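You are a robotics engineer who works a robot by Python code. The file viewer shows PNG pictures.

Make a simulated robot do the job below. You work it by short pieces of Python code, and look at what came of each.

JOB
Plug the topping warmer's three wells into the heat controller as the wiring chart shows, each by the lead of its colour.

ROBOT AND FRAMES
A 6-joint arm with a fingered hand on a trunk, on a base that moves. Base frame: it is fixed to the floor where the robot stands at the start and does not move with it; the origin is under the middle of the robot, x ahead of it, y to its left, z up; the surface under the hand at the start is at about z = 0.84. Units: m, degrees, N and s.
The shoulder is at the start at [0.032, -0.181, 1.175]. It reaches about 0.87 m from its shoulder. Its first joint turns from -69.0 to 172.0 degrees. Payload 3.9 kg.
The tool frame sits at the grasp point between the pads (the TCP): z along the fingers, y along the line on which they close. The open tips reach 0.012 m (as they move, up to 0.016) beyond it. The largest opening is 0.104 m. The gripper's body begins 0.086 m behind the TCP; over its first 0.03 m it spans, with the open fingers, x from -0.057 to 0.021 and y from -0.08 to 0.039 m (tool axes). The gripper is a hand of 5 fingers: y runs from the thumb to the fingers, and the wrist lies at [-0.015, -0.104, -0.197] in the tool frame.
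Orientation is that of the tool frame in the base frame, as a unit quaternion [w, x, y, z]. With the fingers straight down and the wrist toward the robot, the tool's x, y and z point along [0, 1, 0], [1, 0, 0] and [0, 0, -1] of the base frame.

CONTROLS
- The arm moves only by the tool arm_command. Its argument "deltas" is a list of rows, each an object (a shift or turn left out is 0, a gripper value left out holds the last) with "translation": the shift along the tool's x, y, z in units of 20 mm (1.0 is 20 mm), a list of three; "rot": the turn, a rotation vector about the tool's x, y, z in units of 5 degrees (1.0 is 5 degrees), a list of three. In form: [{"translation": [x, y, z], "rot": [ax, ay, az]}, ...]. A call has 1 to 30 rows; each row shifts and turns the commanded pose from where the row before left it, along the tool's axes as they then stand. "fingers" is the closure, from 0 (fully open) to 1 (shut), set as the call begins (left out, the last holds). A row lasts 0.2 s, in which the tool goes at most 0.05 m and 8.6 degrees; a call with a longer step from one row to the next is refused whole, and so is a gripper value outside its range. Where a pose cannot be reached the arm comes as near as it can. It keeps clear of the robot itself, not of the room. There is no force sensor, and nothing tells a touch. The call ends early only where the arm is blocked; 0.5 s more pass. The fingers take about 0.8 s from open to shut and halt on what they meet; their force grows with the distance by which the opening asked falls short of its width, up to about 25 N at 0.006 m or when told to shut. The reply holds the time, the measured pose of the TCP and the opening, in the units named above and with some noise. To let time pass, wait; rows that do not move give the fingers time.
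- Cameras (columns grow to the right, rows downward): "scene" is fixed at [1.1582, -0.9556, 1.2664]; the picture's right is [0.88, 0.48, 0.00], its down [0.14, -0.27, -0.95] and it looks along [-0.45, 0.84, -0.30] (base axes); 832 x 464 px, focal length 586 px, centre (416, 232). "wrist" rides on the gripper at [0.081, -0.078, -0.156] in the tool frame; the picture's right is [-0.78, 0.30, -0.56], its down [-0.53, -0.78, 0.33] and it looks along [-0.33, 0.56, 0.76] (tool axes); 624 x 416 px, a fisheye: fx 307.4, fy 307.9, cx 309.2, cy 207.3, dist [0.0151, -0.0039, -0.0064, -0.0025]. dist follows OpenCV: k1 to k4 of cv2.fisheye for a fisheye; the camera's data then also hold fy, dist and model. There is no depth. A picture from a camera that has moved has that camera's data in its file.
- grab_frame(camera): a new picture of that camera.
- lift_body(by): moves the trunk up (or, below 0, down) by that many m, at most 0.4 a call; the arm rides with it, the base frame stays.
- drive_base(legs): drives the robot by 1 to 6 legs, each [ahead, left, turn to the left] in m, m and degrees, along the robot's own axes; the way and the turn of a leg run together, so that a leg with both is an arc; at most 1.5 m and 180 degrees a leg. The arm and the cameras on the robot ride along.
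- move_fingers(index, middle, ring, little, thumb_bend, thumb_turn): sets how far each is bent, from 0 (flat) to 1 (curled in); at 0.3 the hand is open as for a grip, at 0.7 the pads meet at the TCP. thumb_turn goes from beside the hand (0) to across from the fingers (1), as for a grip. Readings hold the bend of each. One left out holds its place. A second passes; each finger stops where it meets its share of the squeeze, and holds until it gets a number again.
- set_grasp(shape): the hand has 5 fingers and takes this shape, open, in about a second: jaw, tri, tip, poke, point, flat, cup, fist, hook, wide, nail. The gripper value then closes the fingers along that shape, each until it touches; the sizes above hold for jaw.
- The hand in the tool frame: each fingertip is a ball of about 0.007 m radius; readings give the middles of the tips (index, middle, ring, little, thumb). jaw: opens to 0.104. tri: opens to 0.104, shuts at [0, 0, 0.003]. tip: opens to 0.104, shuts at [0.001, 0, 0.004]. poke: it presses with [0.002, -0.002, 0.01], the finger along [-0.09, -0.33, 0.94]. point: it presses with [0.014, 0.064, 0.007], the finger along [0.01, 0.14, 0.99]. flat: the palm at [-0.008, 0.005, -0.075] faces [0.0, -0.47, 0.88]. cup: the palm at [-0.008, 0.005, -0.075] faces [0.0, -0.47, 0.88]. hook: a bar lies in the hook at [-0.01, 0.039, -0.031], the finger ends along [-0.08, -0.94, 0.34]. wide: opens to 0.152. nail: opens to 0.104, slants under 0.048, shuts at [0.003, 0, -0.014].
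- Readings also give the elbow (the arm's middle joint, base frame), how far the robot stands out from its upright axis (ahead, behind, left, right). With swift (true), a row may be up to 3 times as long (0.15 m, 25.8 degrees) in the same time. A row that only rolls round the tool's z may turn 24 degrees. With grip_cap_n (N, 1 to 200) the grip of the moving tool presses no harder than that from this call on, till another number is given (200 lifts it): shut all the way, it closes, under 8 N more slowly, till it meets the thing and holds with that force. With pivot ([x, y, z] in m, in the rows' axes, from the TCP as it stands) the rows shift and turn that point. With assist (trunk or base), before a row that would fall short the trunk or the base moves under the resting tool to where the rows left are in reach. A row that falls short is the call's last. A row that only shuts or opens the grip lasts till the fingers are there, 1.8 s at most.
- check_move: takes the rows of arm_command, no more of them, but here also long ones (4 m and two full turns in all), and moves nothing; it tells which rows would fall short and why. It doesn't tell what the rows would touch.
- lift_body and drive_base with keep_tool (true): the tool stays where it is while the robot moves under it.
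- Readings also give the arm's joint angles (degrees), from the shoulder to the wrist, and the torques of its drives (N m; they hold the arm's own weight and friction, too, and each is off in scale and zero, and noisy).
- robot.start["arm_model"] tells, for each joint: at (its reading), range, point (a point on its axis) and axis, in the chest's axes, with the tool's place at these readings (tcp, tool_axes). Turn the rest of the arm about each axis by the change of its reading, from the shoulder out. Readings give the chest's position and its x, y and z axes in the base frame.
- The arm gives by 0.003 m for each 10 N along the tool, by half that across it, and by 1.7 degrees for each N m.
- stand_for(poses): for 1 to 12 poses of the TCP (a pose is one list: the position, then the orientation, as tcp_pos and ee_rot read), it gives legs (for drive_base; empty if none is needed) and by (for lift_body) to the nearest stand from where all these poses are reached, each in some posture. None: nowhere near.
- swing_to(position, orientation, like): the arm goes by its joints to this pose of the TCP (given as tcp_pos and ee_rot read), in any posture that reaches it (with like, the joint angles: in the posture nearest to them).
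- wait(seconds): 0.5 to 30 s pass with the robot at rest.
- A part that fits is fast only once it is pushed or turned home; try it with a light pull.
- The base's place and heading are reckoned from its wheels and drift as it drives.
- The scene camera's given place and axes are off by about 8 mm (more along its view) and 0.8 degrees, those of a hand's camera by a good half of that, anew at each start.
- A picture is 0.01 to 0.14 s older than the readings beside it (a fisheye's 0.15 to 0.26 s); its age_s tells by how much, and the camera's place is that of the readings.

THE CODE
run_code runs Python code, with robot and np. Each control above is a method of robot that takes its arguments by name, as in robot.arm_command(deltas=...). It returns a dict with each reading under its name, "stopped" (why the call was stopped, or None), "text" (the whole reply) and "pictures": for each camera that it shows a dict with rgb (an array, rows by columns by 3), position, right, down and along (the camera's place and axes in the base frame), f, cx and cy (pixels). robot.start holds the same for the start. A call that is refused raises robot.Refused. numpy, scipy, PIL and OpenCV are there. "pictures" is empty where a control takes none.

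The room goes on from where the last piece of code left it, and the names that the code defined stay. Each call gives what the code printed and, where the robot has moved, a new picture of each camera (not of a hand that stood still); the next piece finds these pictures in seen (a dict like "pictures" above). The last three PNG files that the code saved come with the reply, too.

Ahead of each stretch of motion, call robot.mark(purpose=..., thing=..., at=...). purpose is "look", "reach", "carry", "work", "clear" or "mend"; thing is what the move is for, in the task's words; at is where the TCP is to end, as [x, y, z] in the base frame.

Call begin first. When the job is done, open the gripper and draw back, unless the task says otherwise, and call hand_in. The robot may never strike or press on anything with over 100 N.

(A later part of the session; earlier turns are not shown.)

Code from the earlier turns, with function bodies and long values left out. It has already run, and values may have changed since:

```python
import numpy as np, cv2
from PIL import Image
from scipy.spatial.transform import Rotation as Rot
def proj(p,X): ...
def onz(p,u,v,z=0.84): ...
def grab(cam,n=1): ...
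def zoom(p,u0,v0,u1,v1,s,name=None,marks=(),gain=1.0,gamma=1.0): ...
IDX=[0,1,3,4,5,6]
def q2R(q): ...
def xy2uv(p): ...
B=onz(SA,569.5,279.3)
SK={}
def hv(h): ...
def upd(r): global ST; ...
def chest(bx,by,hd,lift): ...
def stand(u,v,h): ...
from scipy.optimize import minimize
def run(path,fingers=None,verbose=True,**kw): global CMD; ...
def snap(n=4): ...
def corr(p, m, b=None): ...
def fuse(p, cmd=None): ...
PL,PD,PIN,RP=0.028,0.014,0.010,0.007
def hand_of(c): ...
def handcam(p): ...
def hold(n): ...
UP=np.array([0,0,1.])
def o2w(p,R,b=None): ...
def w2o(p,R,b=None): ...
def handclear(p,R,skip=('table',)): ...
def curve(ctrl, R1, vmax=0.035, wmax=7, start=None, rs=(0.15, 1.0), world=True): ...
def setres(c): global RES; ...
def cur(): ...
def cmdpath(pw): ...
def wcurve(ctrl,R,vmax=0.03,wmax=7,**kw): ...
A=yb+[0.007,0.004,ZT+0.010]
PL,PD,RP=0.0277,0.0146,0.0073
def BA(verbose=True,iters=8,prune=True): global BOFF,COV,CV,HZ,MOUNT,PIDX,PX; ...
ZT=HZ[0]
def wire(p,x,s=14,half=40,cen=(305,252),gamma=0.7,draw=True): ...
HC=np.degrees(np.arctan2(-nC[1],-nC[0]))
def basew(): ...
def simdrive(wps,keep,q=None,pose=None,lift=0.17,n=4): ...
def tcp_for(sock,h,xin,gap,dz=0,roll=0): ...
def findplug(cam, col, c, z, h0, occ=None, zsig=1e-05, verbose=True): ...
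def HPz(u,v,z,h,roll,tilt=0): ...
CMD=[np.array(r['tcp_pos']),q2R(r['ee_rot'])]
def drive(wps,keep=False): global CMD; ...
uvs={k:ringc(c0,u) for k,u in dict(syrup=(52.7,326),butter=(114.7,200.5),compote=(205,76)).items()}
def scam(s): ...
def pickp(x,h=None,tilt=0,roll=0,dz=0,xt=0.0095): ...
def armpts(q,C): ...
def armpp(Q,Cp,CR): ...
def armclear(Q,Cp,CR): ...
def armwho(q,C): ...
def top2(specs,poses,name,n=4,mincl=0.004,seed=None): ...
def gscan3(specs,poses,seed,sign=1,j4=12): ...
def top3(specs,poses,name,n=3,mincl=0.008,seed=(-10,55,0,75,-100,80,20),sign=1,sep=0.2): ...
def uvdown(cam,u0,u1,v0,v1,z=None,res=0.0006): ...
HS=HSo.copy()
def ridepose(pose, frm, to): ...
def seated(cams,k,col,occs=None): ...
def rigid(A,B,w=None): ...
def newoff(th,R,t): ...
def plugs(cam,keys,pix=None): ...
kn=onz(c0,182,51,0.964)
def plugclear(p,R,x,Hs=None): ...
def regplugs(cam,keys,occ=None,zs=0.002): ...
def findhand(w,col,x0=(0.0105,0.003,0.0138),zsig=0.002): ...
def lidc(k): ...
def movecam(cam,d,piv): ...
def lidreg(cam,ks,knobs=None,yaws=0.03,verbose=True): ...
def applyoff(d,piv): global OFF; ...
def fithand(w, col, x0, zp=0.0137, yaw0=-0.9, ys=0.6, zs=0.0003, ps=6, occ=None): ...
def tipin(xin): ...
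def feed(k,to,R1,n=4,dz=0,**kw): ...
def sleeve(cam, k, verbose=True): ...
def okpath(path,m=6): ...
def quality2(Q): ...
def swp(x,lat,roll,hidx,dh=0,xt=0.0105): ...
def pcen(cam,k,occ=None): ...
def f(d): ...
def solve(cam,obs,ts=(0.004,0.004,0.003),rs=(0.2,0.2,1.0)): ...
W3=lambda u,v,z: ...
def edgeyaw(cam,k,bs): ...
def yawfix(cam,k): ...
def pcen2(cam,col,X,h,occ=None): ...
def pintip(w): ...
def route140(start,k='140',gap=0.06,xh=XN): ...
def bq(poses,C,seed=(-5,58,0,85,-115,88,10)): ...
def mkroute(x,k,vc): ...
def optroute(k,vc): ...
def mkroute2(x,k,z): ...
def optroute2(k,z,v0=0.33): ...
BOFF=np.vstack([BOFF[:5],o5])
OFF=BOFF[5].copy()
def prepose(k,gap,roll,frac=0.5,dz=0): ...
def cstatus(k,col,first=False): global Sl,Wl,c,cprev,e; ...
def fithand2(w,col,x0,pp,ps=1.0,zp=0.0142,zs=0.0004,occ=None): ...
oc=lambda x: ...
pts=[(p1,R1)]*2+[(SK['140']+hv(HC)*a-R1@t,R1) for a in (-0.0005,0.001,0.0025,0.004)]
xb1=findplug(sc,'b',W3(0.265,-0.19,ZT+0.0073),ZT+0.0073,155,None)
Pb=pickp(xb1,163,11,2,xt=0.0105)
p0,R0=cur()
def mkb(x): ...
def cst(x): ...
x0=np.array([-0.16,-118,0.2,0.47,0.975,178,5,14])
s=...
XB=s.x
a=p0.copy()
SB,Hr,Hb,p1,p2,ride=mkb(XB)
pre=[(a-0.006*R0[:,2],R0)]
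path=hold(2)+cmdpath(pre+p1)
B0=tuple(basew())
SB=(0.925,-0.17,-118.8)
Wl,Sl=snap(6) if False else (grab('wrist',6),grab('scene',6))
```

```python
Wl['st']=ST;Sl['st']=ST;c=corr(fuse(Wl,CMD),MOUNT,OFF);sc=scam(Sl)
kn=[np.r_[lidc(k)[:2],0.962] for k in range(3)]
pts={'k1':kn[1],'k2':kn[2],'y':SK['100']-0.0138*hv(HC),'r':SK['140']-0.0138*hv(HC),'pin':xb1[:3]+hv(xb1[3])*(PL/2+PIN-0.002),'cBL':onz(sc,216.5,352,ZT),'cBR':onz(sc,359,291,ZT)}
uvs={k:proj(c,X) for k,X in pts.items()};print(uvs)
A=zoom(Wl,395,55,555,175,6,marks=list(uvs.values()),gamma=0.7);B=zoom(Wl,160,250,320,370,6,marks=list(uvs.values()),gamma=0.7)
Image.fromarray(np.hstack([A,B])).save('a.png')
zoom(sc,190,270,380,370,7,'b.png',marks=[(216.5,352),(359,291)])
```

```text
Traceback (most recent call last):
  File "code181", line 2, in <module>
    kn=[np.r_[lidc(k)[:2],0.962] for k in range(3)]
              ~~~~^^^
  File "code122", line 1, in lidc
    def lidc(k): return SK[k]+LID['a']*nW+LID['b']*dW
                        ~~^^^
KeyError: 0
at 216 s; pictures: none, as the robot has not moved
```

```python
kn=[np.r_[lidc(k)[:2],0.962] for k in('syrup','butter','compote')];print([xy2uv(k) for k in kn])
pts={'k1':kn[1],'k2':kn[2],'y':SK['100']-0.0138*hv(HC),'r':SK['140']-0.0138*hv(HC),'pin':xb1[:3]+hv(xb1[3])*(PL/2+PIN-0.002),'cBL':onz(sc,216.5,352,ZT),'cBR':onz(sc,359,291,ZT)}
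uvs={k:proj(c,X) for k,X in pts.items()};print(uvs)
A=zoom(Wl,395,55,555,175,6,marks=list(uvs.values()),gamma=0.7);B=zoom(Wl,160,250,320,370,6,marks=list(uvs.values()),gamma=0.7)
Image.fromarray(np.hstack([A,B])).save('a.png')
zoom(sc,190,270,380,370,7,'b.png',marks=[(216.5,352),(359,291)]);
```

```text
[array([ 0.3392, -0.0357]), array([0.3601, 0.0874]), array([0.381 , 0.2106])]
{'k1': array([506.7298, 157.9442]), 'k2': array([520.3958, 131.6302]), 'y': array([415.771 ,  89.5448]), 'r': array([429.4492,  75.0084]), 'pin': array([298.9536, 276.8498]), 'cBL': array([177.955 , 338.5172]), 'cBR': array([340.4225, 169.0721])}
at 216 s; pictures: a.png, b.png
```

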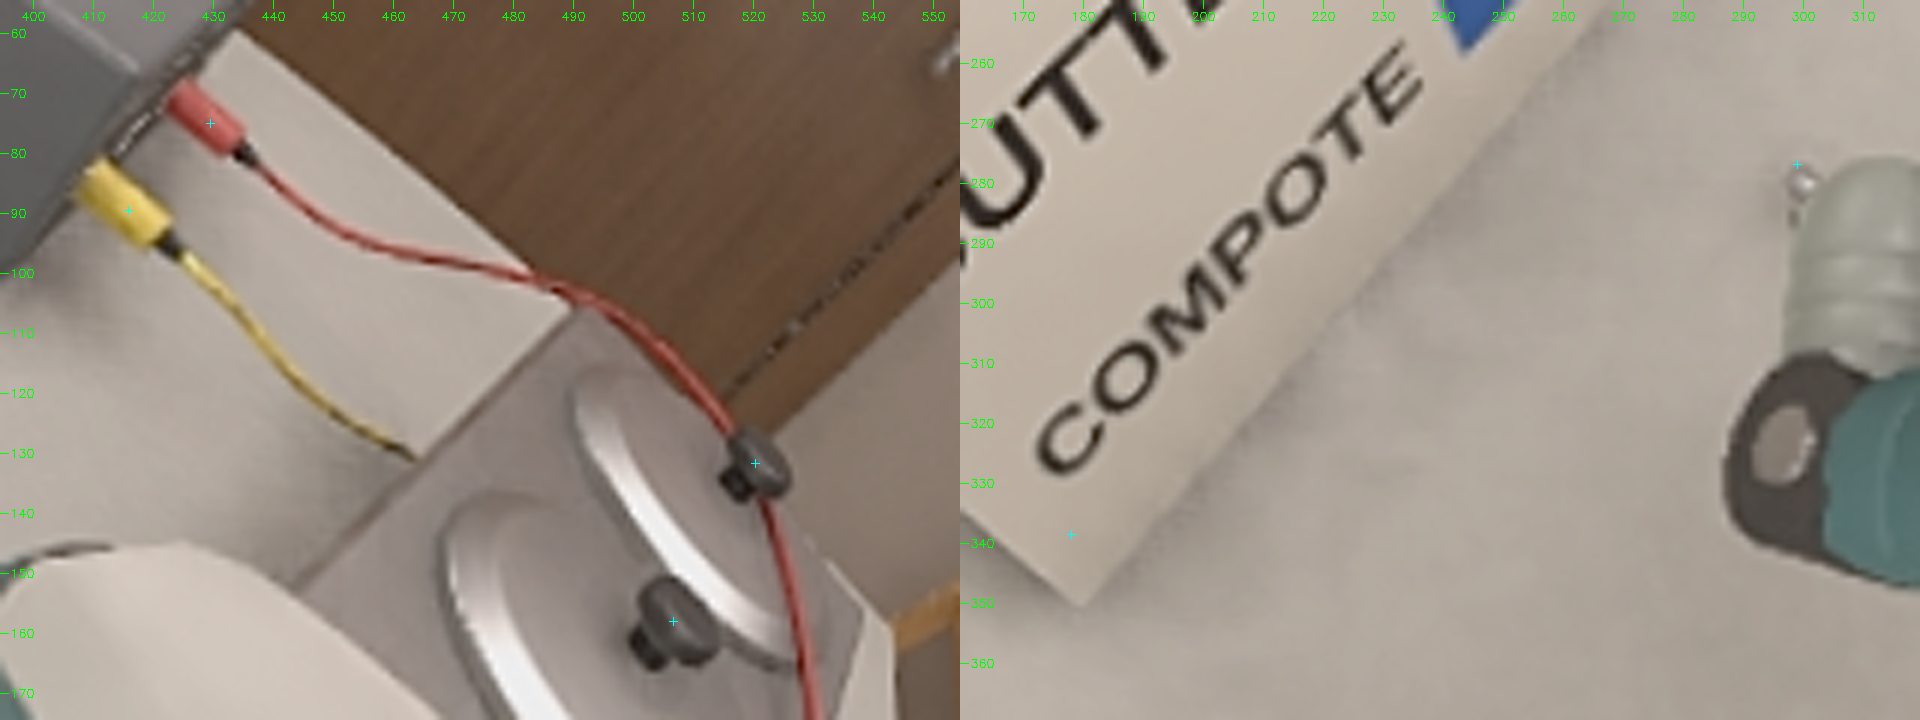

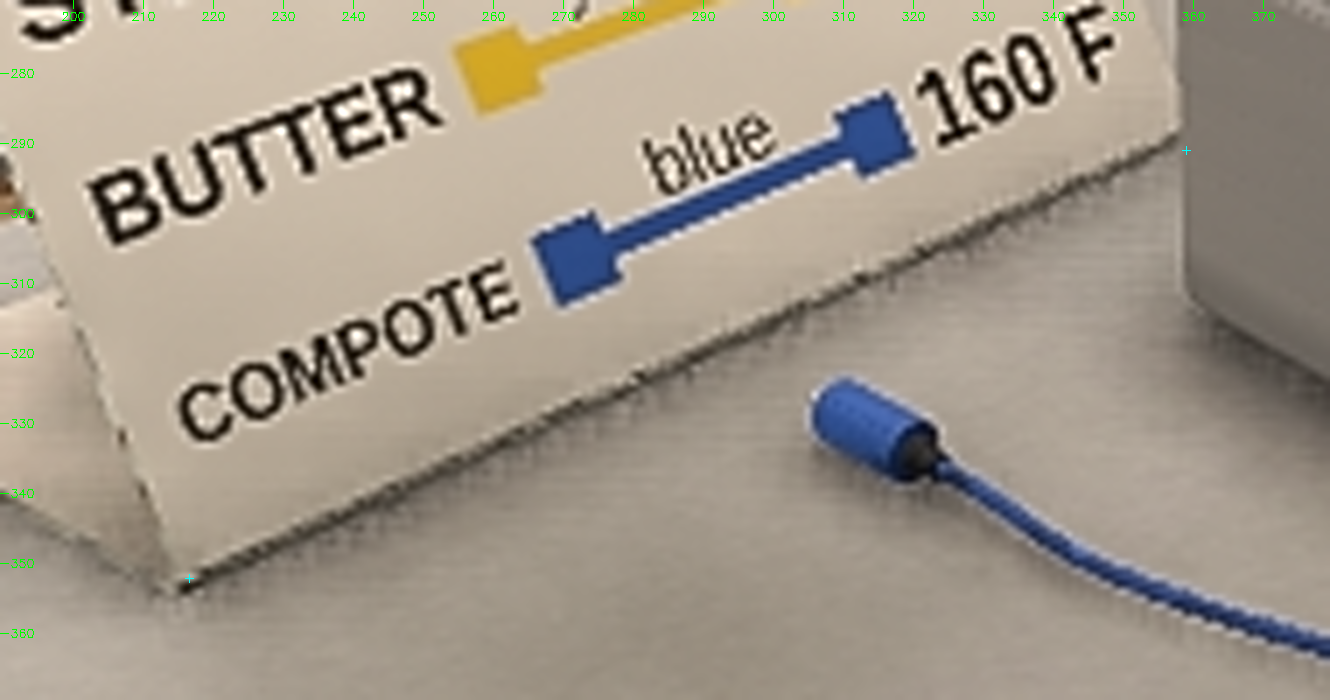

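```python
obs=[(pts['k1'],(507.5,157.8),0.7),(pts['k2'],(521,131.3),0.7),(pts['y'],(415.2,89),0.7),(pts['r'],(428.7,74.2),0.7),(pts['pin'],(299.8,280.2),1.5),(onz(sc,215,353.5,ZT+0.001),(179.8,350.5),2)]
c2=solve(c,obs,ts=(0.01,0.01,0.0015),rs=(0.2,0.2,1.5))
h0,R0_=hand_of(c);h1,R1_=hand_of(c2);yw=Rot.from_matrix(R1_@R0_.T).as_rotvec()[2];print((h1-h0)*1000,np.degrees(yw))
applyoff(np.r_[(h1-h0)[:2],0,yw],h0);RES=np.array([0,0,-0.002]);print(OFF,basew())
Pb=pickp(xb1,163,11,2,xt=0.0105);hov=(Pb[0]+0.028*UP,Pb[1])
path=wcurve([hov[0]+0.06*UP,hov[0]],hov[1],0.03,7,rs=(0,0.9))
if okpath(path):
    robot.mark(purpose='reach',thing='free blue plug',at=[float(x) for x in w2o(*Pb)[0]])
    run(path,fingers=0.77)
    Wl,Sl=snap(6);c=corr(fuse(Wl,CMD),MOUNT,OFF)
    Image.fromarray(wire(c,xb1,8,60,cen=(320,250))).save('a.png')
```

```text
d [-3.7  3.6 -0.6] [-0.09  0.04 -0.58] res [-0.   0.4 -0.5 -0.4  0.2  0.2  0.1  0.1  0.3 -0.  -0.3 -0.2] sd [1.7 1.5 1.3]
[-2.9906  3.1565 -0.7348] -0.5770210842782992
[-0.0142  0.0274 -0.0722] [   0.9186   -0.1704 -119.7366]
n 7 margin 14 arm 0.105 ik 0.0000 hand 0.043 warmer #9 at row 6 end [  -5.   60.   68. -143.  100.  -27.]
quality [19, 21, 18, 15, 14, 14, 15] | every row is in reach
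t 218.7 stop None tcp [ 0.6741 -0.3478  0.8645] err mm [-0.3  1.7  0.8] rot err [-0.27  0.01  0.16] open 0.0237
   joints [-5.3, 60.1, 0.0, 68.8, -142.5, 100.2, -26.5] tq [5.68, 15.18, 0.69, 2.16, 0.22, 0.63, 0.08]
at 219 s; pictures: scene, wrist, a.png
```

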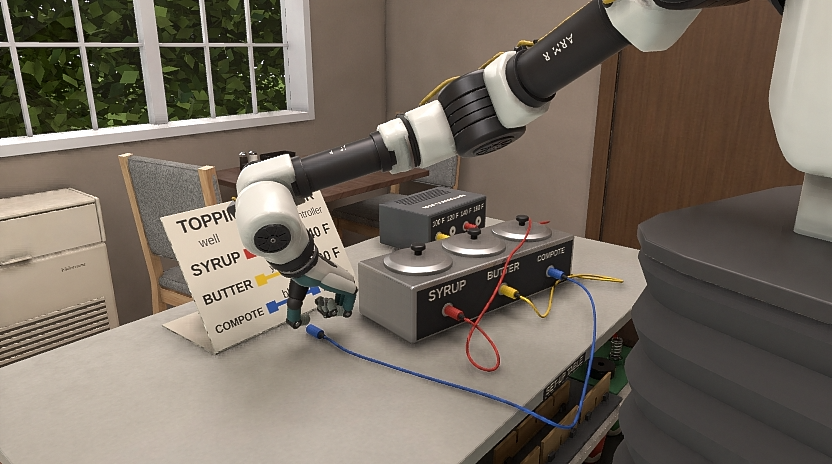

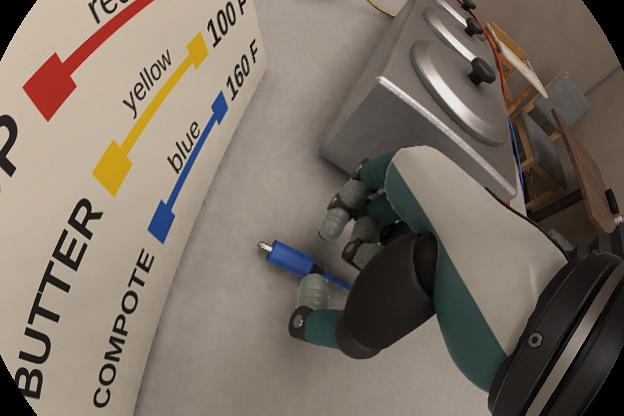

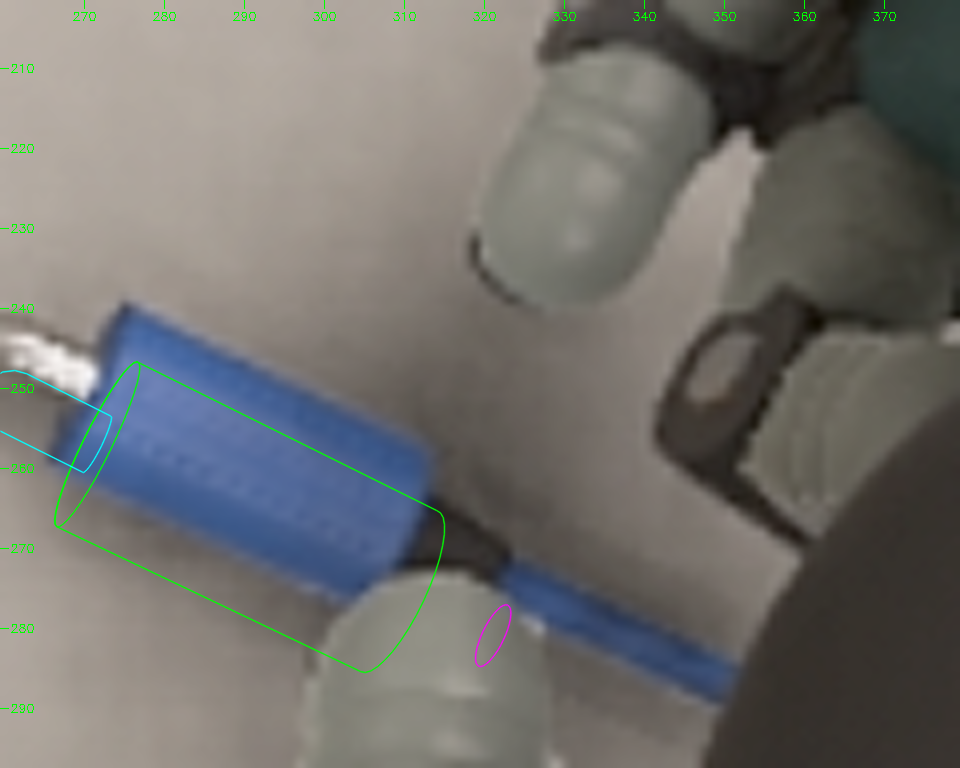

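```python
oc2=lambda x:np.hypot(x[0]-313,x[1]-289)<19
xw=findplug(c,'b',xb1,ZT+0.0073,163,oc2);print((xw[:3]-xb1[:3])*1000)
xw2=findplug(c,'b',xw,ZT+0.0073,163,oc2,zsig=0.01)
Image.fromarray(wire(c,xw,8,60,cen=(320,250))).save('a.png')
print(hand_of(c)[0],cur()[0],o2w(np.array(ST['tcp_pos']),q2R(ST['ee_rot']))[0]);print({k:ST[k] for k in ST if 'tip' in k})
sc=scam(Sl);hp,hR=hand_of(c);tips=np.array(ST[[k for k in ST if 'tip' in k][0]]);print(tips)
TW=tips@hR.T+hp if np.abs(tips).max()<0.2 else None
zoom(sc,270,280,370,350,12,'b.png',marks=[proj(sc,t) for t in TW]+[proj(sc,t+xb1[:3]-xw[:3]) for t in TW],gamma=0.7)
```

```text
fit [  0.6272  -0.3117   0.848  163.952   -0.0001   0.       0.0277   0.0146] sd [0.0001 0.0001 0.     0.3866 0.01   0.01   0.     0.    ] [(69, 0.4)]
[-0.5191  4.827  -0.0001]
fit [  0.6275  -0.3114   0.8469 164.0263  -0.0001   0.       0.0277   0.0146] sd [0.0003 0.0003 0.0009 0.3928 0.01   0.01   0.     0.    ] [(69, 0.38)]
[ 0.635  -0.3179  0.8637] [ 0.6351 -0.3193  0.8617] [ 0.6349 -0.3176  0.8645]
{'fingertips': [[0.0039, 0.0202, -0.014], [-0.0084, -0.0036, -0.0463], [-0.0245, -0.0067, -0.0549], [-0.0356, -0.008, -0.0619], [0.0027, -0.0202, -0.014]]}
[[ 0.0039  0.0202 -0.014 ]
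 [-0.0084 -0.0036 -0.0463]
 [-0.0245 -0.0067 -0.0549]
 [-0.0356 -0.008  -0.0619]
 [ 0.0027 -0.0202 -0.014 ]]
at 219 s; pictures: a.png, b.png
```

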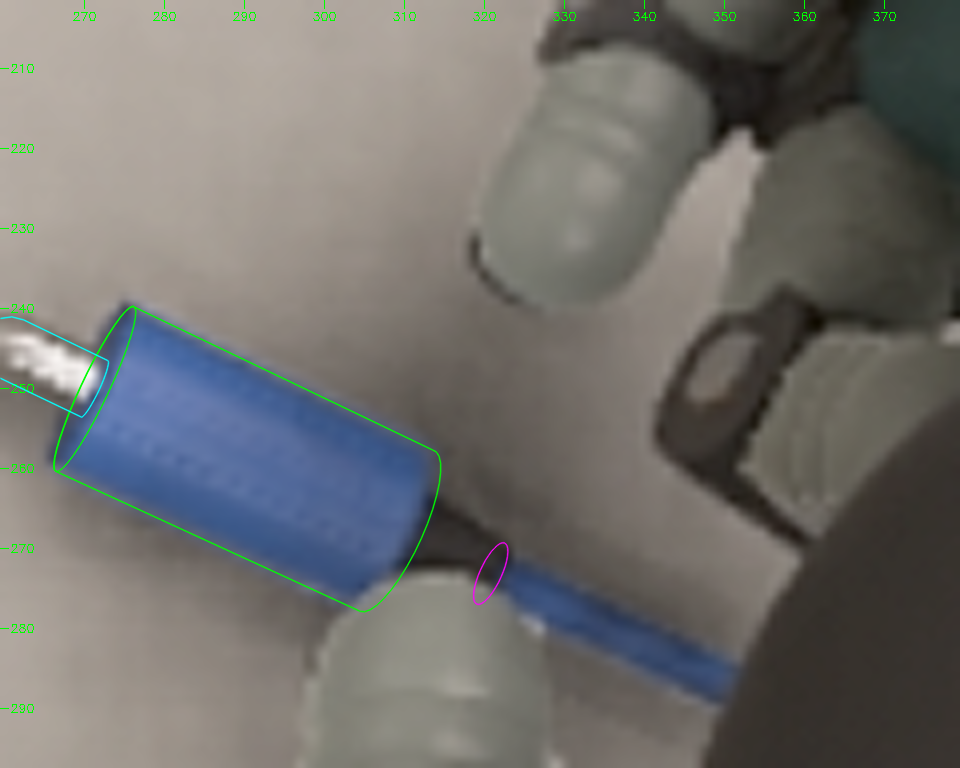

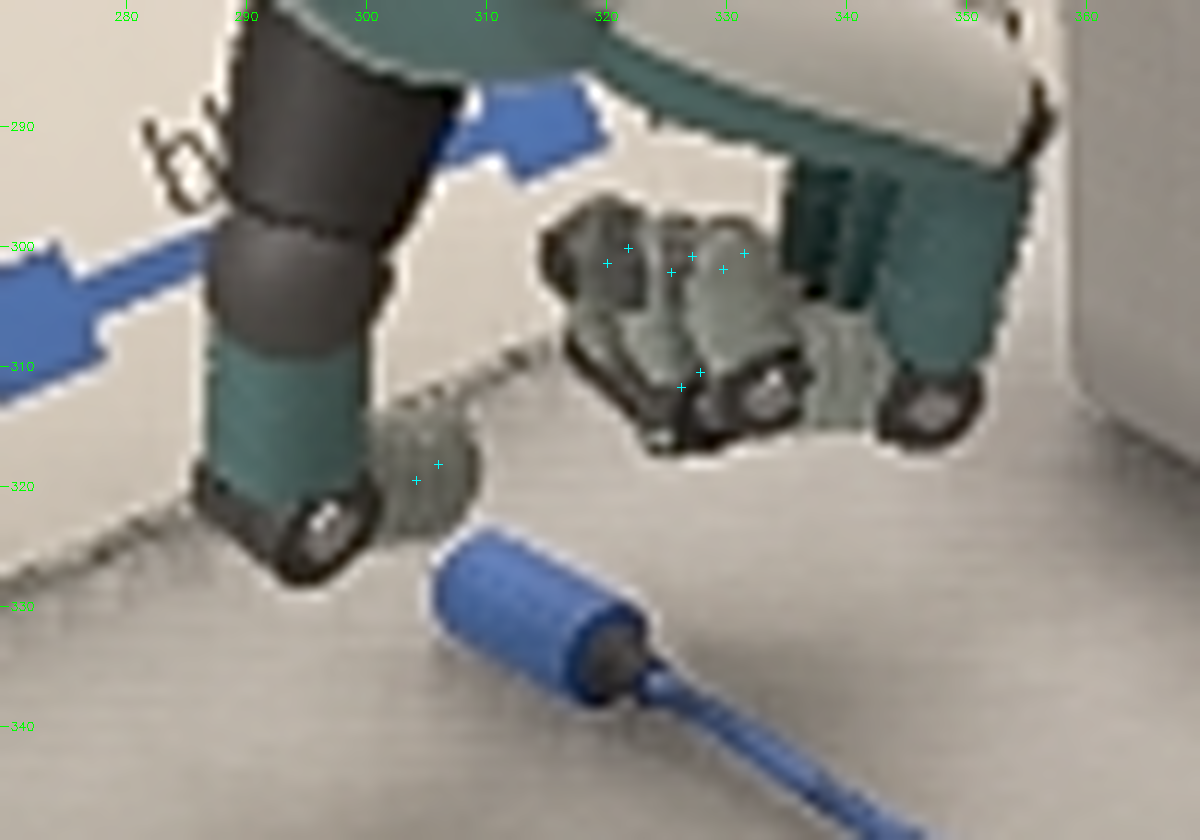

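```python
d=np.r_[(xb1[:3]-xw[:3])[:2],0,0];applyoff(d,hp);c=corr(fuse(Wl,CMD),MOUNT,OFF);setres(c);RES[2]+=0.0003
xb1[3]=163.7
for t_ in(11,8,5):
    Pb=pickp(xb1,163.7,t_,2,xt=0.0105);H=HS[:,:3]@Pb[1].T+Pb[0];z=H[:,2]-HS[:,3]-ZT;print(t_,[(int(i),float(round(z[i]*1000,1))) for i in np.argsort(z)[:9]])
print(HS[:20].round(3))
```

```text
RES [-0.1  1.5  0.1] rot [-0.25 -0.01  0.14]
11 [(7, -1.2), (0, 0.5), (1, 6.3), (8, 7.5), (2, 11.4), (13, 16.5), (14, 17.0), (12, 19.6), (11, 20.2)]
8 [(7, -1.2), (0, 0.5), (1, 6.4), (8, 7.5), (2, 11.6), (13, 18.3), (14, 19.8), (12, 20.4), (11, 21.1)]
5 [(7, -1.3), (0, 0.5), (1, 6.5), (8, 7.5), (2, 11.7), (13, 20.0), (12, 21.2), (11, 21.9), (14, 22.5)]
[[ 0.003 -0.02  -0.014  0.008]
 [ 0.003 -0.034 -0.021  0.009]
 [ 0.002 -0.045 -0.028  0.011]
 [ 0.    -0.044 -0.045  0.01 ]
 [ 0.    -0.04  -0.06   0.014]
 [ 0.    -0.034 -0.078  0.017]
 [ 0.    -0.03  -0.1    0.02 ]
 [ 0.004  0.019 -0.013  0.007]
 [ 0.005  0.028 -0.024  0.009]
 [ 0.008  0.039 -0.042  0.009]
 [ 0.013  0.03  -0.075  0.01 ]
 [-0.009  0.008 -0.04   0.01 ]
 [-0.009  0.026 -0.04   0.01 ]
 [-0.027  0.015 -0.042  0.012]
 [-0.045  0.015 -0.046  0.012]
 [-0.046  0.025 -0.075  0.012]
 [-0.018  0.    -0.1    0.036]
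 [-0.015 -0.05  -0.14   0.034]
 [-0.015 -0.104 -0.197  0.043]
 [ 0.085 -0.083 -0.163  0.018]]
at 219 s; pictures: none, as the robot has not moved
```

```python
Pb=pickp(xb1,163.7,11,1.5,xt=0.0105)
path=wcurve([Pb[0]+0.016*UP,Pb[0]+0.008*UP,Pb[0]],Pb[1],0.009,4)
print([round(plugclear(p_+RES,R_,xb1),4) for p_,R_ in [o2w(*q) for q in path]])
if okpath(path):
    run(path,fingers=0.77)
    Wl,Sl=snap(6);c=corr(fuse(Wl,CMD),MOUNT,OFF);xh=findplug(handcam(Wl),'b',(0.008,0.001,0.0128),0.0128,0,None,0.002)
    Image.fromarray(wire(c,xb1,8,60,cen=(320,250))).save('a.png');zoom(Sl,270,290,370,360,10,'b.png',gamma=0.7)
```

```text
[np.float64(0.0164), np.float64(0.0123), np.float64(0.008), np.float64(0.0054), np.float64(0.0047), np.float64(0.0047)]
n 6 margin 14 arm 0.097 ik 0.0001 hand 0.044 warmer #9 at row 3 end [  -1.   55.   62. -150.   98.  -30.]
quality [15, 15, 16, 15, 14, 14] | every row is in reach
t 220.3 stop None tcp [ 0.675  -0.3448  0.8341] err mm [1.2 1.1 0.8] rot err [-0.36  0.08 -0.01] open 0.0237
   joints [-3.0, 55.8, 0.0, 64.0, -148.0, 97.3, -29.1] tq [6.44, 15.55, 0.47, 2.08, 0.08, 0.51, 0.14]
fit [ 0.0107 -0.0009  0.0126  5.8834 -0.      0.      0.0277  0.0146] sd [0.0004 0.0003 0.0006 0.3712 0.01   0.01   0.     0.    ] [(81, 0.41)]
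at 220 s; pictures: scene, wrist, a.png, b.png
```

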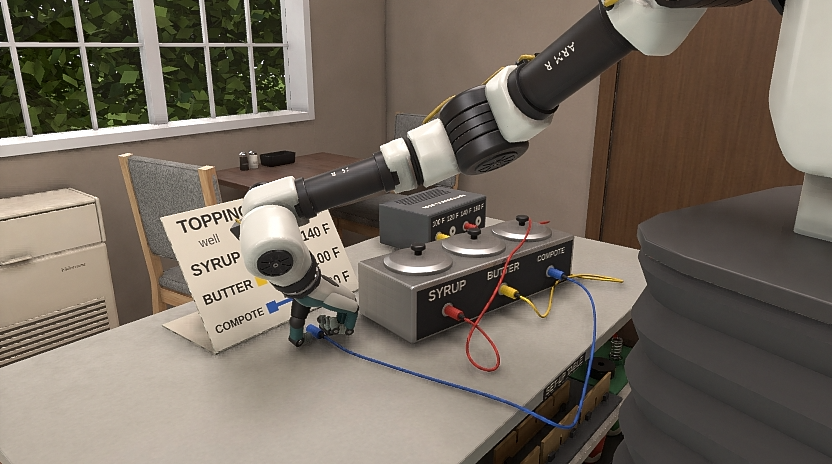

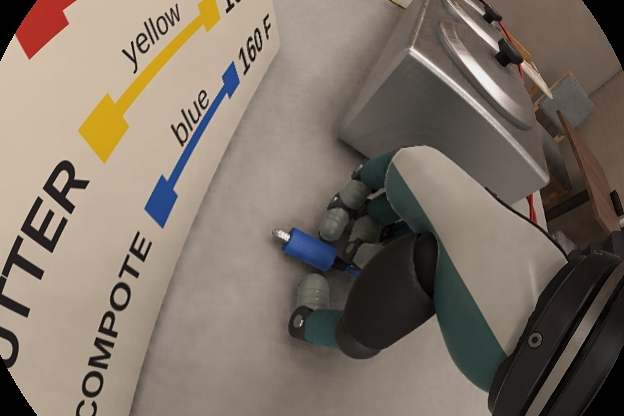

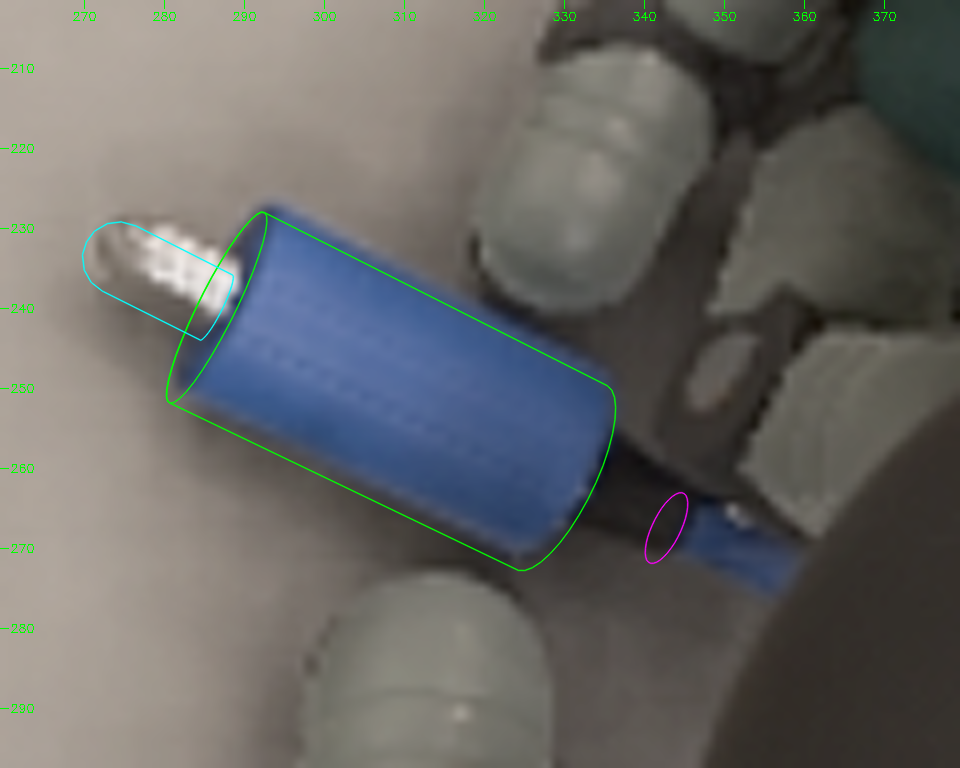

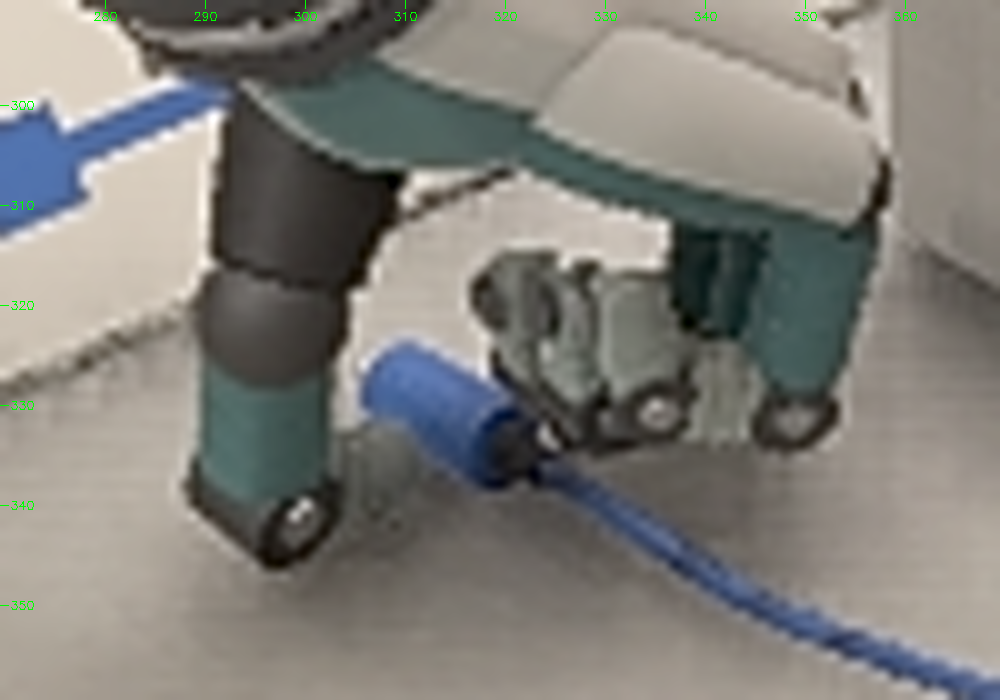

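```python
run(hold(1),fingers=1,grip_cap_n=5)
Wl,Sl=snap(6);c=corr(fuse(Wl,CMD),MOUNT,OFF)
xg=fithand2(Wl,'b',[0.0107,0.001,0.0126,0,-11],-11)
Image.fromarray(wire(handcam(Wl),xg,8,60,cen=(320,250))).save('a.png');print(ST['fingertips'])
```

```text
t 221.4 stop None tcp [ 0.675  -0.3447  0.8341] err mm [1.2 1.2 0.8] rot err [-0.36  0.08 -0.01] open 0.0114
   joints [-3.0, 55.8, 0.0, 64.0, -148.0, 97.3, -29.1] tq [6.52, 15.06, 0.33, 2.34, 0.15, 0.41, -0.01]
inhand [  0.0109   0.0015   0.0127   3.3357 -10.9981] rms 0.34
[[0.004, 0.0118, -0.014], [-0.0082, -0.0036, -0.0505], [-0.0256, -0.0065, -0.0586], [-0.0359, -0.007, -0.0641], [0.0028, -0.0152, -0.0156]]
at 221 s; pictures: scene, wrist, a.png
```

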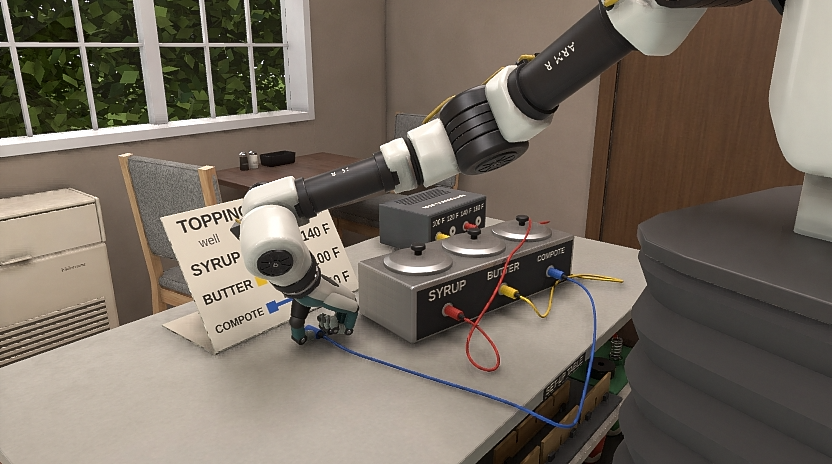

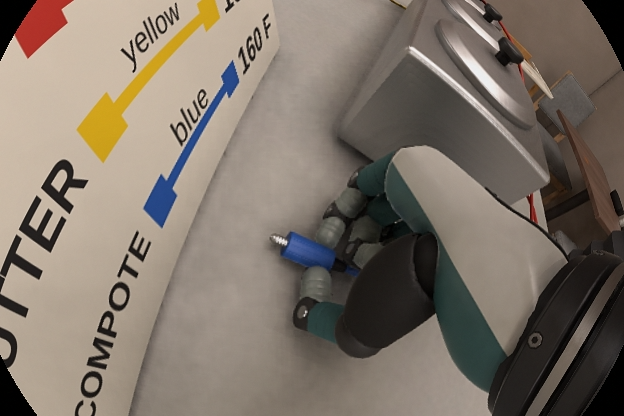

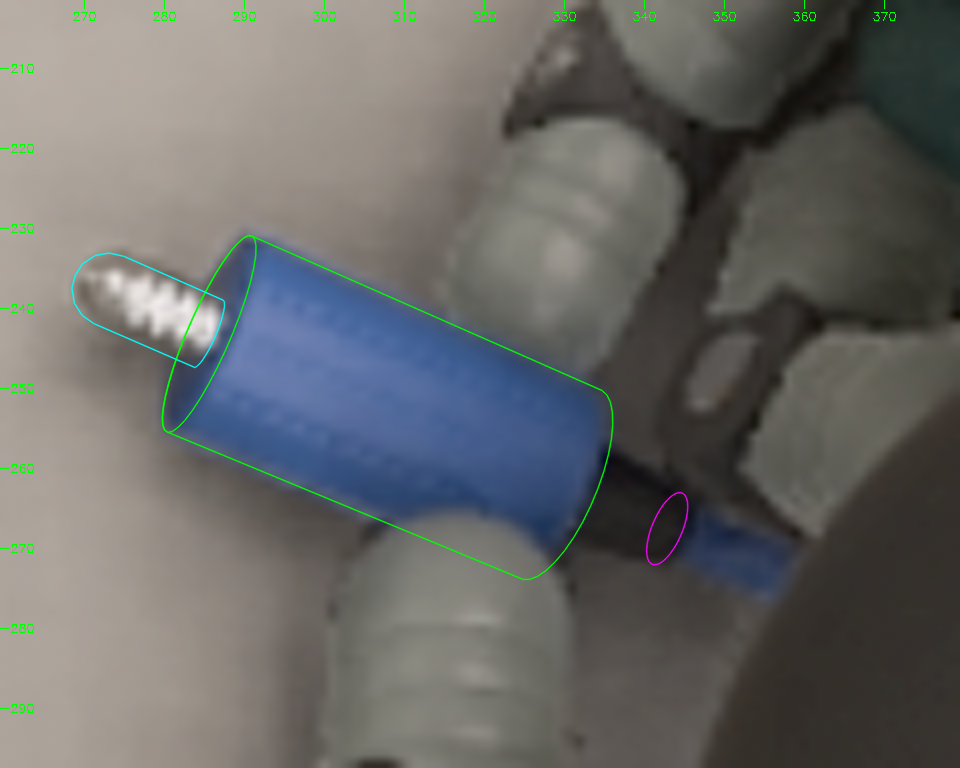

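```python
XH=xg.copy();setres(c);sc=scam(Sl)
for nm,uv in dict(redlow=(487,370),redr=(498,360),redl=(466,350),yel=(623,281),blueedge=(532,414)).items(): print(nm,xy2uv(onz(sc,*uv,ZT+0.003)).round(3))
B0=tuple(basew());p0,R0=cur();print(B0,xy2uv(p0))
XN2=XH.copy();XN2[3]=1.0
def mkc(x):
    SB=(0.922,x[0],x[1]);Hb=HPz(*x[2:8]);Hr=ridepose(Hb,B0,SB)
    pA,RA_=tcp_for(SK['160'],HC,XN2,0.05,0.012,x[8]);pI=tcp_for(SK['160'],HC,XN2,-0.02,0,x[8])
    a_=p0+0.012*UP
    p1=curve([a_+0.06*UP,Hr[0]*[1,1,0]*0.5+a_*[1,1,0]*0.5+UP*(Hr[0][2]-0.01),Hr[0]],Hr[1],0.04,7,start=(a_,R0),rs=(0.15,1))
    p2=curve([W3(x[2]-0.05,x[9],x[4]-0.015),W3(0.37,x[9]-0.015,0.905),pA],RA_,0.04,7,start=Hb,rs=(0,0.9))
    ride=[ridepose(Hr,(0.922,B0[1]+s*(SB[1]-B0[1]),B0[2]+s*(SB[2]-B0[2])),B0) for s in np.linspace(0,1,12)]
    return SB,Hr,Hb,p1,p2+[pI],ride
def cst(x,show=False):
    SB,Hr,Hb,p1,p2,ride=mkc(x)
    m1,Q1=bq(p1,chest(*stand(*B0),0.17),(-10,58,0,80,-130,90,-10));m2,Q2=bq(p2,chest(*stand(*SB),0.17),(0,55,0,70,-125,88,-20));m=np.r_[m1,m2]
    cl=min(handclear(*p)[0] for p in ride+p1[2:]+p2[:-2]);ur=np.array([xy2uv(p[0]) for p in ride])
    if show: print(m1.round(),m2.round(),cl,ur.round(3).tolist());print(np.degrees(Q1[::2,IDX]).round());print(np.degrees(Q2[::2,IDX]).round())
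    return np.log(np.exp(-np.minimum(m,22)/2).sum())*2+(max(0,0.04-cl)/0.004)**2+(max(0,0.52-ur[:7,0].min())/0.012)**2+(max(0,0.985-x[4])/0.01)**2+abs(ur[0,1]+0.185)*15+(max(0,abs(x[8]-29)-2)/1.5)**2+((x[9]-0.41)/0.02)**2+((x[5]-135)/20)**2
x0=np.array([0.48,-125,0.52,0.37,0.98,132,30,11,29,0.41])
s=minimize(cst,x0,method='Nelder-Mead',options=dict(maxfev=700,initial_simplex=x0+np.vstack([np.zeros(10),np.diag([0.04,3,0.02,0.03,0.015,8,5,4,2,0.02])])))
print(s.x.round(3),s.fun);XC=s.x;cst(XC,True)
```

```text
RES [0.6 1.5 0. ] rot [-0.32  0.15 -0.06]
redlow [ 0.52  -0.102]
redr [ 0.517 -0.069]
redl [ 0.467 -0.076]
yel [0.538 0.328]
blueedge [ 0.616 -0.15 ]
(np.float64(0.9200030325765607), np.float64(-0.1744936041977461), np.float64(-119.73664964060232)) [ 0.2707 -0.1859]
[   0.577 -116.856    0.531    0.346    0.983  141.869   26.653  -27.231
   31.018    0.41 ] -5.951305236629972
[15. 12. 11. 13. 17. 19. 16. 15. 19. 25. 21. 19.] [23. 23. 21. 24. 29. 30. 31. 31. 29. 28. 18.] 0.057301492469659834 [[0.519, -0.386], [0.52, -0.32], [0.521, -0.253], [0.522, -0.187], [0.523, -0.12], [0.524, -0.054], [0.525, 0.013], [0.526, 0.08], [0.527, 0.146], [0.528, 0.213], [0.53, 0.279], [0.531, 0.346]]
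[[  -4.   58.   67. -145.  100.  -29.]
 [  -8.   65.   77. -130.  104.  -21.]
 [ -13.   72.   83. -109.   98.  -14.]
 [ -18.   77.   88.  -91.   89.   -9.]
 [ -14.   72.   94.  -87.   87.   -3.]
 [  -5.   61.   98.  -95.   94.    5.]]
[[  -7.   62.   99.  -94.   92.    4.]
 [ -16.   72.   97.  -95.   83.   -1.]
 [ -12.   68.   92. -112.   84.   -6.]
 [  -4.   61.   80. -127.   84.  -17.]
 [   7.   56.   65. -135.   83.  -28.]
 [  28.   51.   33. -146.   75.  -49.]]
at 221 s; pictures: none, as the robot has not moved
```

```python
def cst(x,show=False):
    SB,Hr,Hb,p1,p2,ride=mkc(x)
    m1,Q1=bq(p1,chest(*stand(*B0),0.17),(-10,58,0,80,-130,90,-10));m2,Q2=bq(p2,chest(*stand(*SB),0.17),(0,55,0,70,-125,88,-20));m=np.r_[m1,m2]
    cl=min(handclear(*p)[0] for p in ride+p1[2:]+p2[:-2]);ur=np.array([xy2uv(p[0]) for p in ride])
    if show: print(m1.round(),m2.round(),cl,ur.round(3).tolist());print(np.degrees(Q1[::2,IDX]).round());print(np.degrees(Q2[::2,IDX]).round())
    return np.log(np.exp(-np.minimum(m,22)/2).sum())*2+(max(0,0.04-cl)/0.004)**2+(max(0,0.505-ur[:7,0].min())/0.012)**2+(max(0,0.98-x[4])/0.01)**2+abs(ur[0,1]+0.185)*20+(max(0,abs(x[8]-29)-2)/1.5)**2+((x[9]-0.41)/0.02)**2+((x[5]-135)/25)**2+(max(0,-x[7])/4)**2
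x0=np.array([0.52,-121,0.5,0.36,0.975,135,32,2,30,0.41])
s=minimize(cst,x0,method='Nelder-Mead',options=dict(maxfev=900,initial_simplex=x0+np.vstack([np.zeros(10),np.diag([0.04,3,0.02,0.03,0.015,8,5,4,2,0.02])])))
print(s.x.round(3),s.fun);XC=s.x;cst(XC,True)
SB,Hr,Hb,p1,p2,ride=mkc(XC)
lift=[(p0+dz*UP,R0) for dz in(0.002,0.005,0.012)]
okpath(cmdpath(lift+p1))
```

```text
[   0.535 -116.32     0.513    0.363    0.974  136.175   23.43    -0.512
   26.984    0.407] -5.62478097156827
[15. 12. 12. 15. 19. 13. 14. 20. 16. 12.] [18. 18. 17. 20. 25. 31. 33. 33. 33. 23.] 0.053983189709440854 [[0.503, -0.322], [0.504, -0.259], [0.505, -0.197], [0.506, -0.135], [0.506, -0.073], [0.507, -0.01], [0.508, 0.052], [0.509, 0.114], [0.51, 0.176], [0.511, 0.239], [0.512, 0.301], [0.513, 0.363]]
[[  -4.   59.   67. -145.  100.  -29.]
 [ -11.   67.   80. -128.  103.  -13.]
 [ -19.   76.   92. -108.   94.    8.]
 [ -21.   79.  103. -100.   87.   27.]
 [ -10.   65.  110. -108.   99.   36.]]
[[ -12.   67.  110. -108.   97.   36.]
 [ -22.   77.  103. -106.   83.   21.]
 [ -19.   72.   92. -116.   81.   -1.]
 [  -7.   64.   75. -126.   82.  -20.]
 [   1.   60.   65. -131.   82.  -29.]]
n 13 margin 10 arm 0.098 ik 0.0001 hand 0.044 warmer #9 at row 0 end [  -7.   60.  111. -112.  105.   37.]
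quality [14, 15, 16, 14, 11, 11, 14, 19, 15, 16, 20, 14, 10] | every row is in reach
at 221 s; pictures: scene, wrist
```

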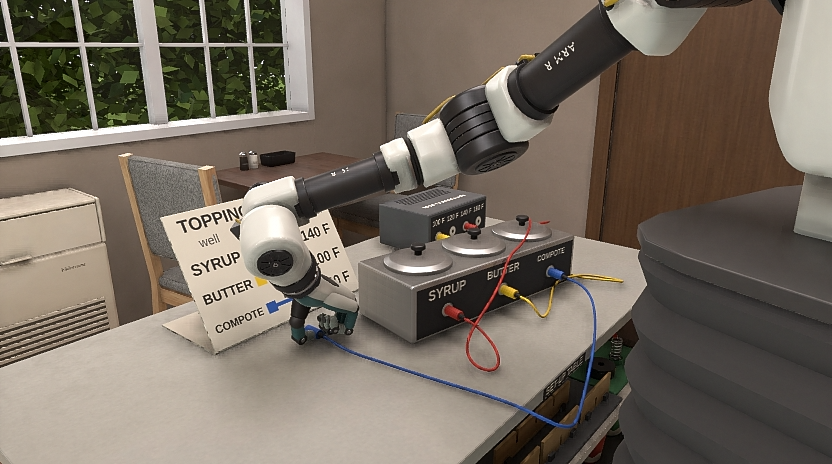

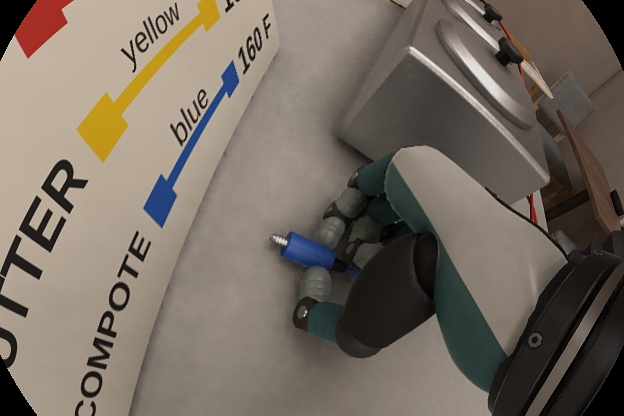

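```python
XC[2]=0.507;SB,Hr,Hb,p1,p2,ride=mkc(XC)
path=cmdpath(lift+p1)
if okpath(path):
    robot.mark(purpose='carry',thing='blue plug to the 160 F socket',at=[float(x) for x in w2o(*Hr)[0]])
    run(path,fingers=1,grip_cap_n=5)
    Wl,Sl=snap(6)
    Image.fromarray(wire(handcam(Wl),XH,8,60,cen=(320,250))).save('a.png')
```

```text
n 13 margin 11 arm 0.098 ik 0.0001 hand 0.044 warmer #9 at row 0 end [  -7.   61.  111. -111.  104.   37.]
quality [14, 15, 16, 15, 11, 11, 14, 19, 15, 15, 20, 15, 11] | every row is in reach
t 225.1 stop None tcp [ 0.8796 -0.5084  0.9755] err mm [0.2 0.6 1.2] rot err [-0.42  0.07 -0.12] open 0.0093
   joints [-8.6, 63.5, 0.0, 111.6, -109.4, 101.5, 37.7] tq [6.87, 11.02, 0.5, 2.07, 0.96, 0.21, 0.05]
at 225 s; pictures: scene, wrist, a.png
```

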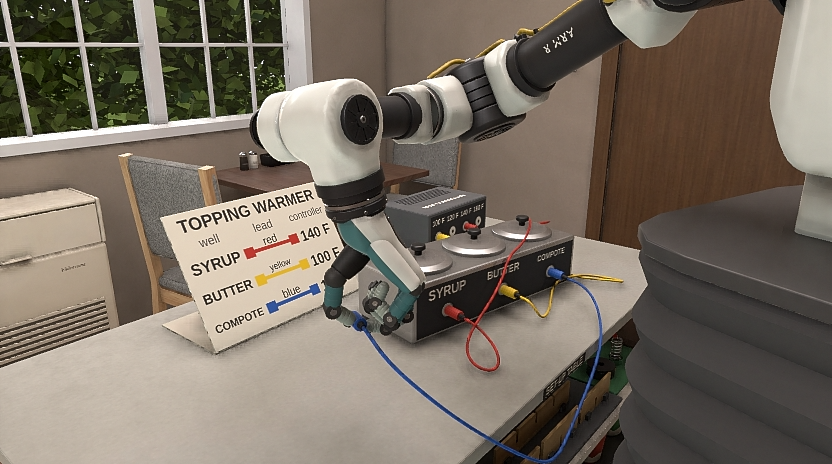

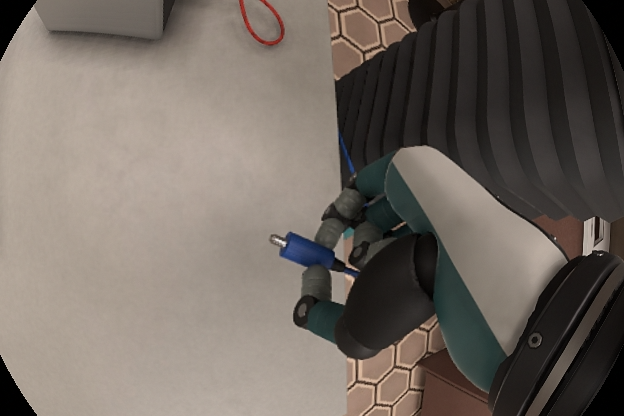

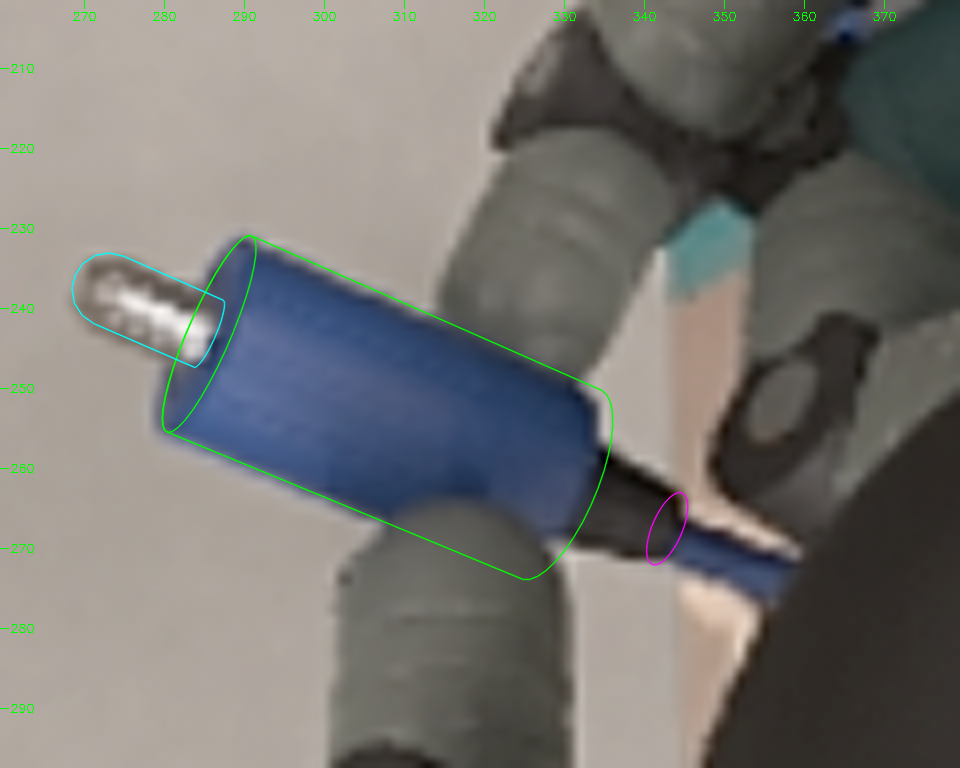

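```python
cw=CV['W32'];zoom(cw,470,30,624,260,4,'a.png',gamma=0.7)
for uv in[(510,75),(512,130),(540,180),(545,215),(560,225)]: print(uv,xy2uv(onz(cw,*uv,0)).round(2))
B0=tuple(basew());simdrive([B0,SB],False,n=6);print([ (k,ST[k]) for k in ST if 'stand' in k or 'out' in k])
```

```text
(510, 75) [0.97 1.58]
(512, 130) [1.09 1.29]
(540, 180) [1.41 1.19]
(545, 215) [1.55 1.05]
(560, 225) [1.74 1.09]
base [ 0.92 -0.06] -119 gap 0.326 hand [ 0.503 -0.207  0.978] h 133 [  -9.   64.  112. -109.  102.   38.] m 14 e 0.000 arm 0.19 hand 0.136
base [0.93 0.06] -119 gap 0.328 hand [ 0.506 -0.093  0.978] h 134 [  -9.   64.  112. -109.  102.   38.] m 14 e 0.000 arm 0.18 hand 0.107
base [0.93 0.18] -118 gap 0.329 hand [0.509 0.021 0.978] h 134 [  -9.   64.  112. -109.  102.   38.] m 14 e 0.000 arm 0.18 hand 0.094
base [0.93 0.3 ] -117 gap 0.329 hand [0.51  0.135 0.978] h 135 [  -9.   64.  112. -109.  102.   38.] m 14 e 0.000 arm 0.20 hand 0.081
base [0.92 0.42] -117 gap 0.328 hand [0.51  0.249 0.978] h 136 [  -9.   64.  112. -109.  102.   38.] m 14 e 0.000 arm 0.19 hand 0.067
base [0.92 0.54] -116 gap 0.325 hand [0.51  0.363 0.978] h 136 [  -9.   64.  112. -109.  102.   38.] m 14 e 0.000 arm 0.22 hand 0.107
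[("joints allow a turn about the tool's z of", [20.0, -20.0]), ('stands out', [0.353, 0.292, 0.284, 0.557])]
at 225 s; pictures: a.png
```

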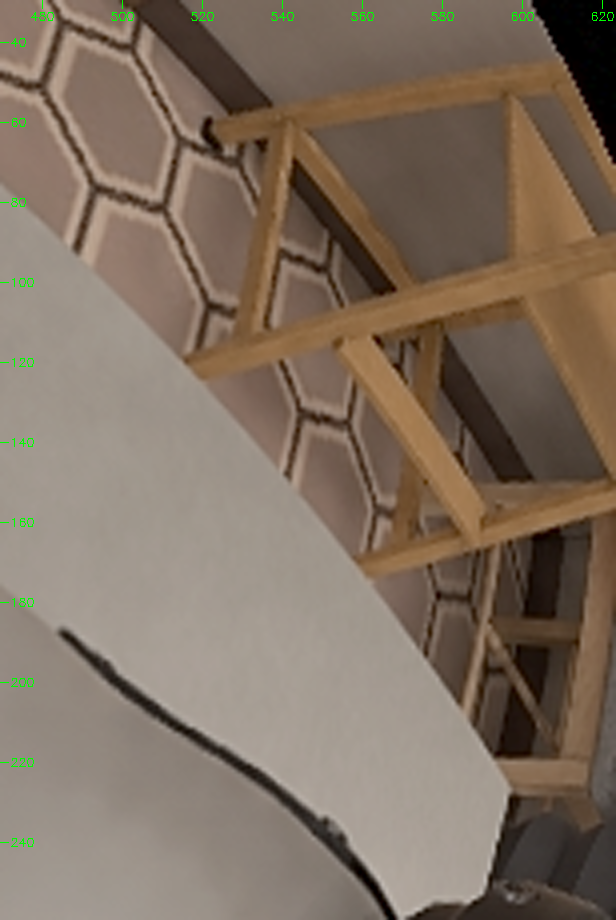

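```python
robot.mark(purpose='carry',thing='blue plug to the 160 F socket',at=[float(x) for x in w2o(*Hb)[0]])
drive([SB])
Wl,Sl=snap(6);c=corr(fuse(Wl,CMD),MOUNT,OFF);sc=scam(Sl)
Image.fromarray(wire(handcam(Wl),XH,8,60,cen=(320,250))).save('a.png');zoom(sc,420,180,700,464,4,'b.png',gamma=0.8)
print(BOFF,OFF)
```

```text
[[-0.681, -0.2, 3.417]]
t 229.8 stopped None tcp [0.9751, 0.156, 0.9736] q [-0.062, 0.327, 0.923, -0.195] open 0.0098
 joints [-8.5, 63.2, 0.0, 111.5, -109.6, 101.8, 37.6] base [1.4026, 0.2797, -111.3] trunk [-0.452, 0.005]
base [   0.913     0.5264 -115.4366] hand [0.5052 0.3505]
[[ 0.     -0.      0.    ]
 [ 0.0012 -0.0008 -0.0001]
 [ 0.0034  0.009   0.0084]
 [-0.0193  0.0177 -0.0464]
 [-0.0174  0.013  -0.0393]
 [-0.015   0.0252 -0.0621]] [-0.0137  0.0226 -0.0722]
at 231 s; pictures: scene, wrist, a.png, b.png
```

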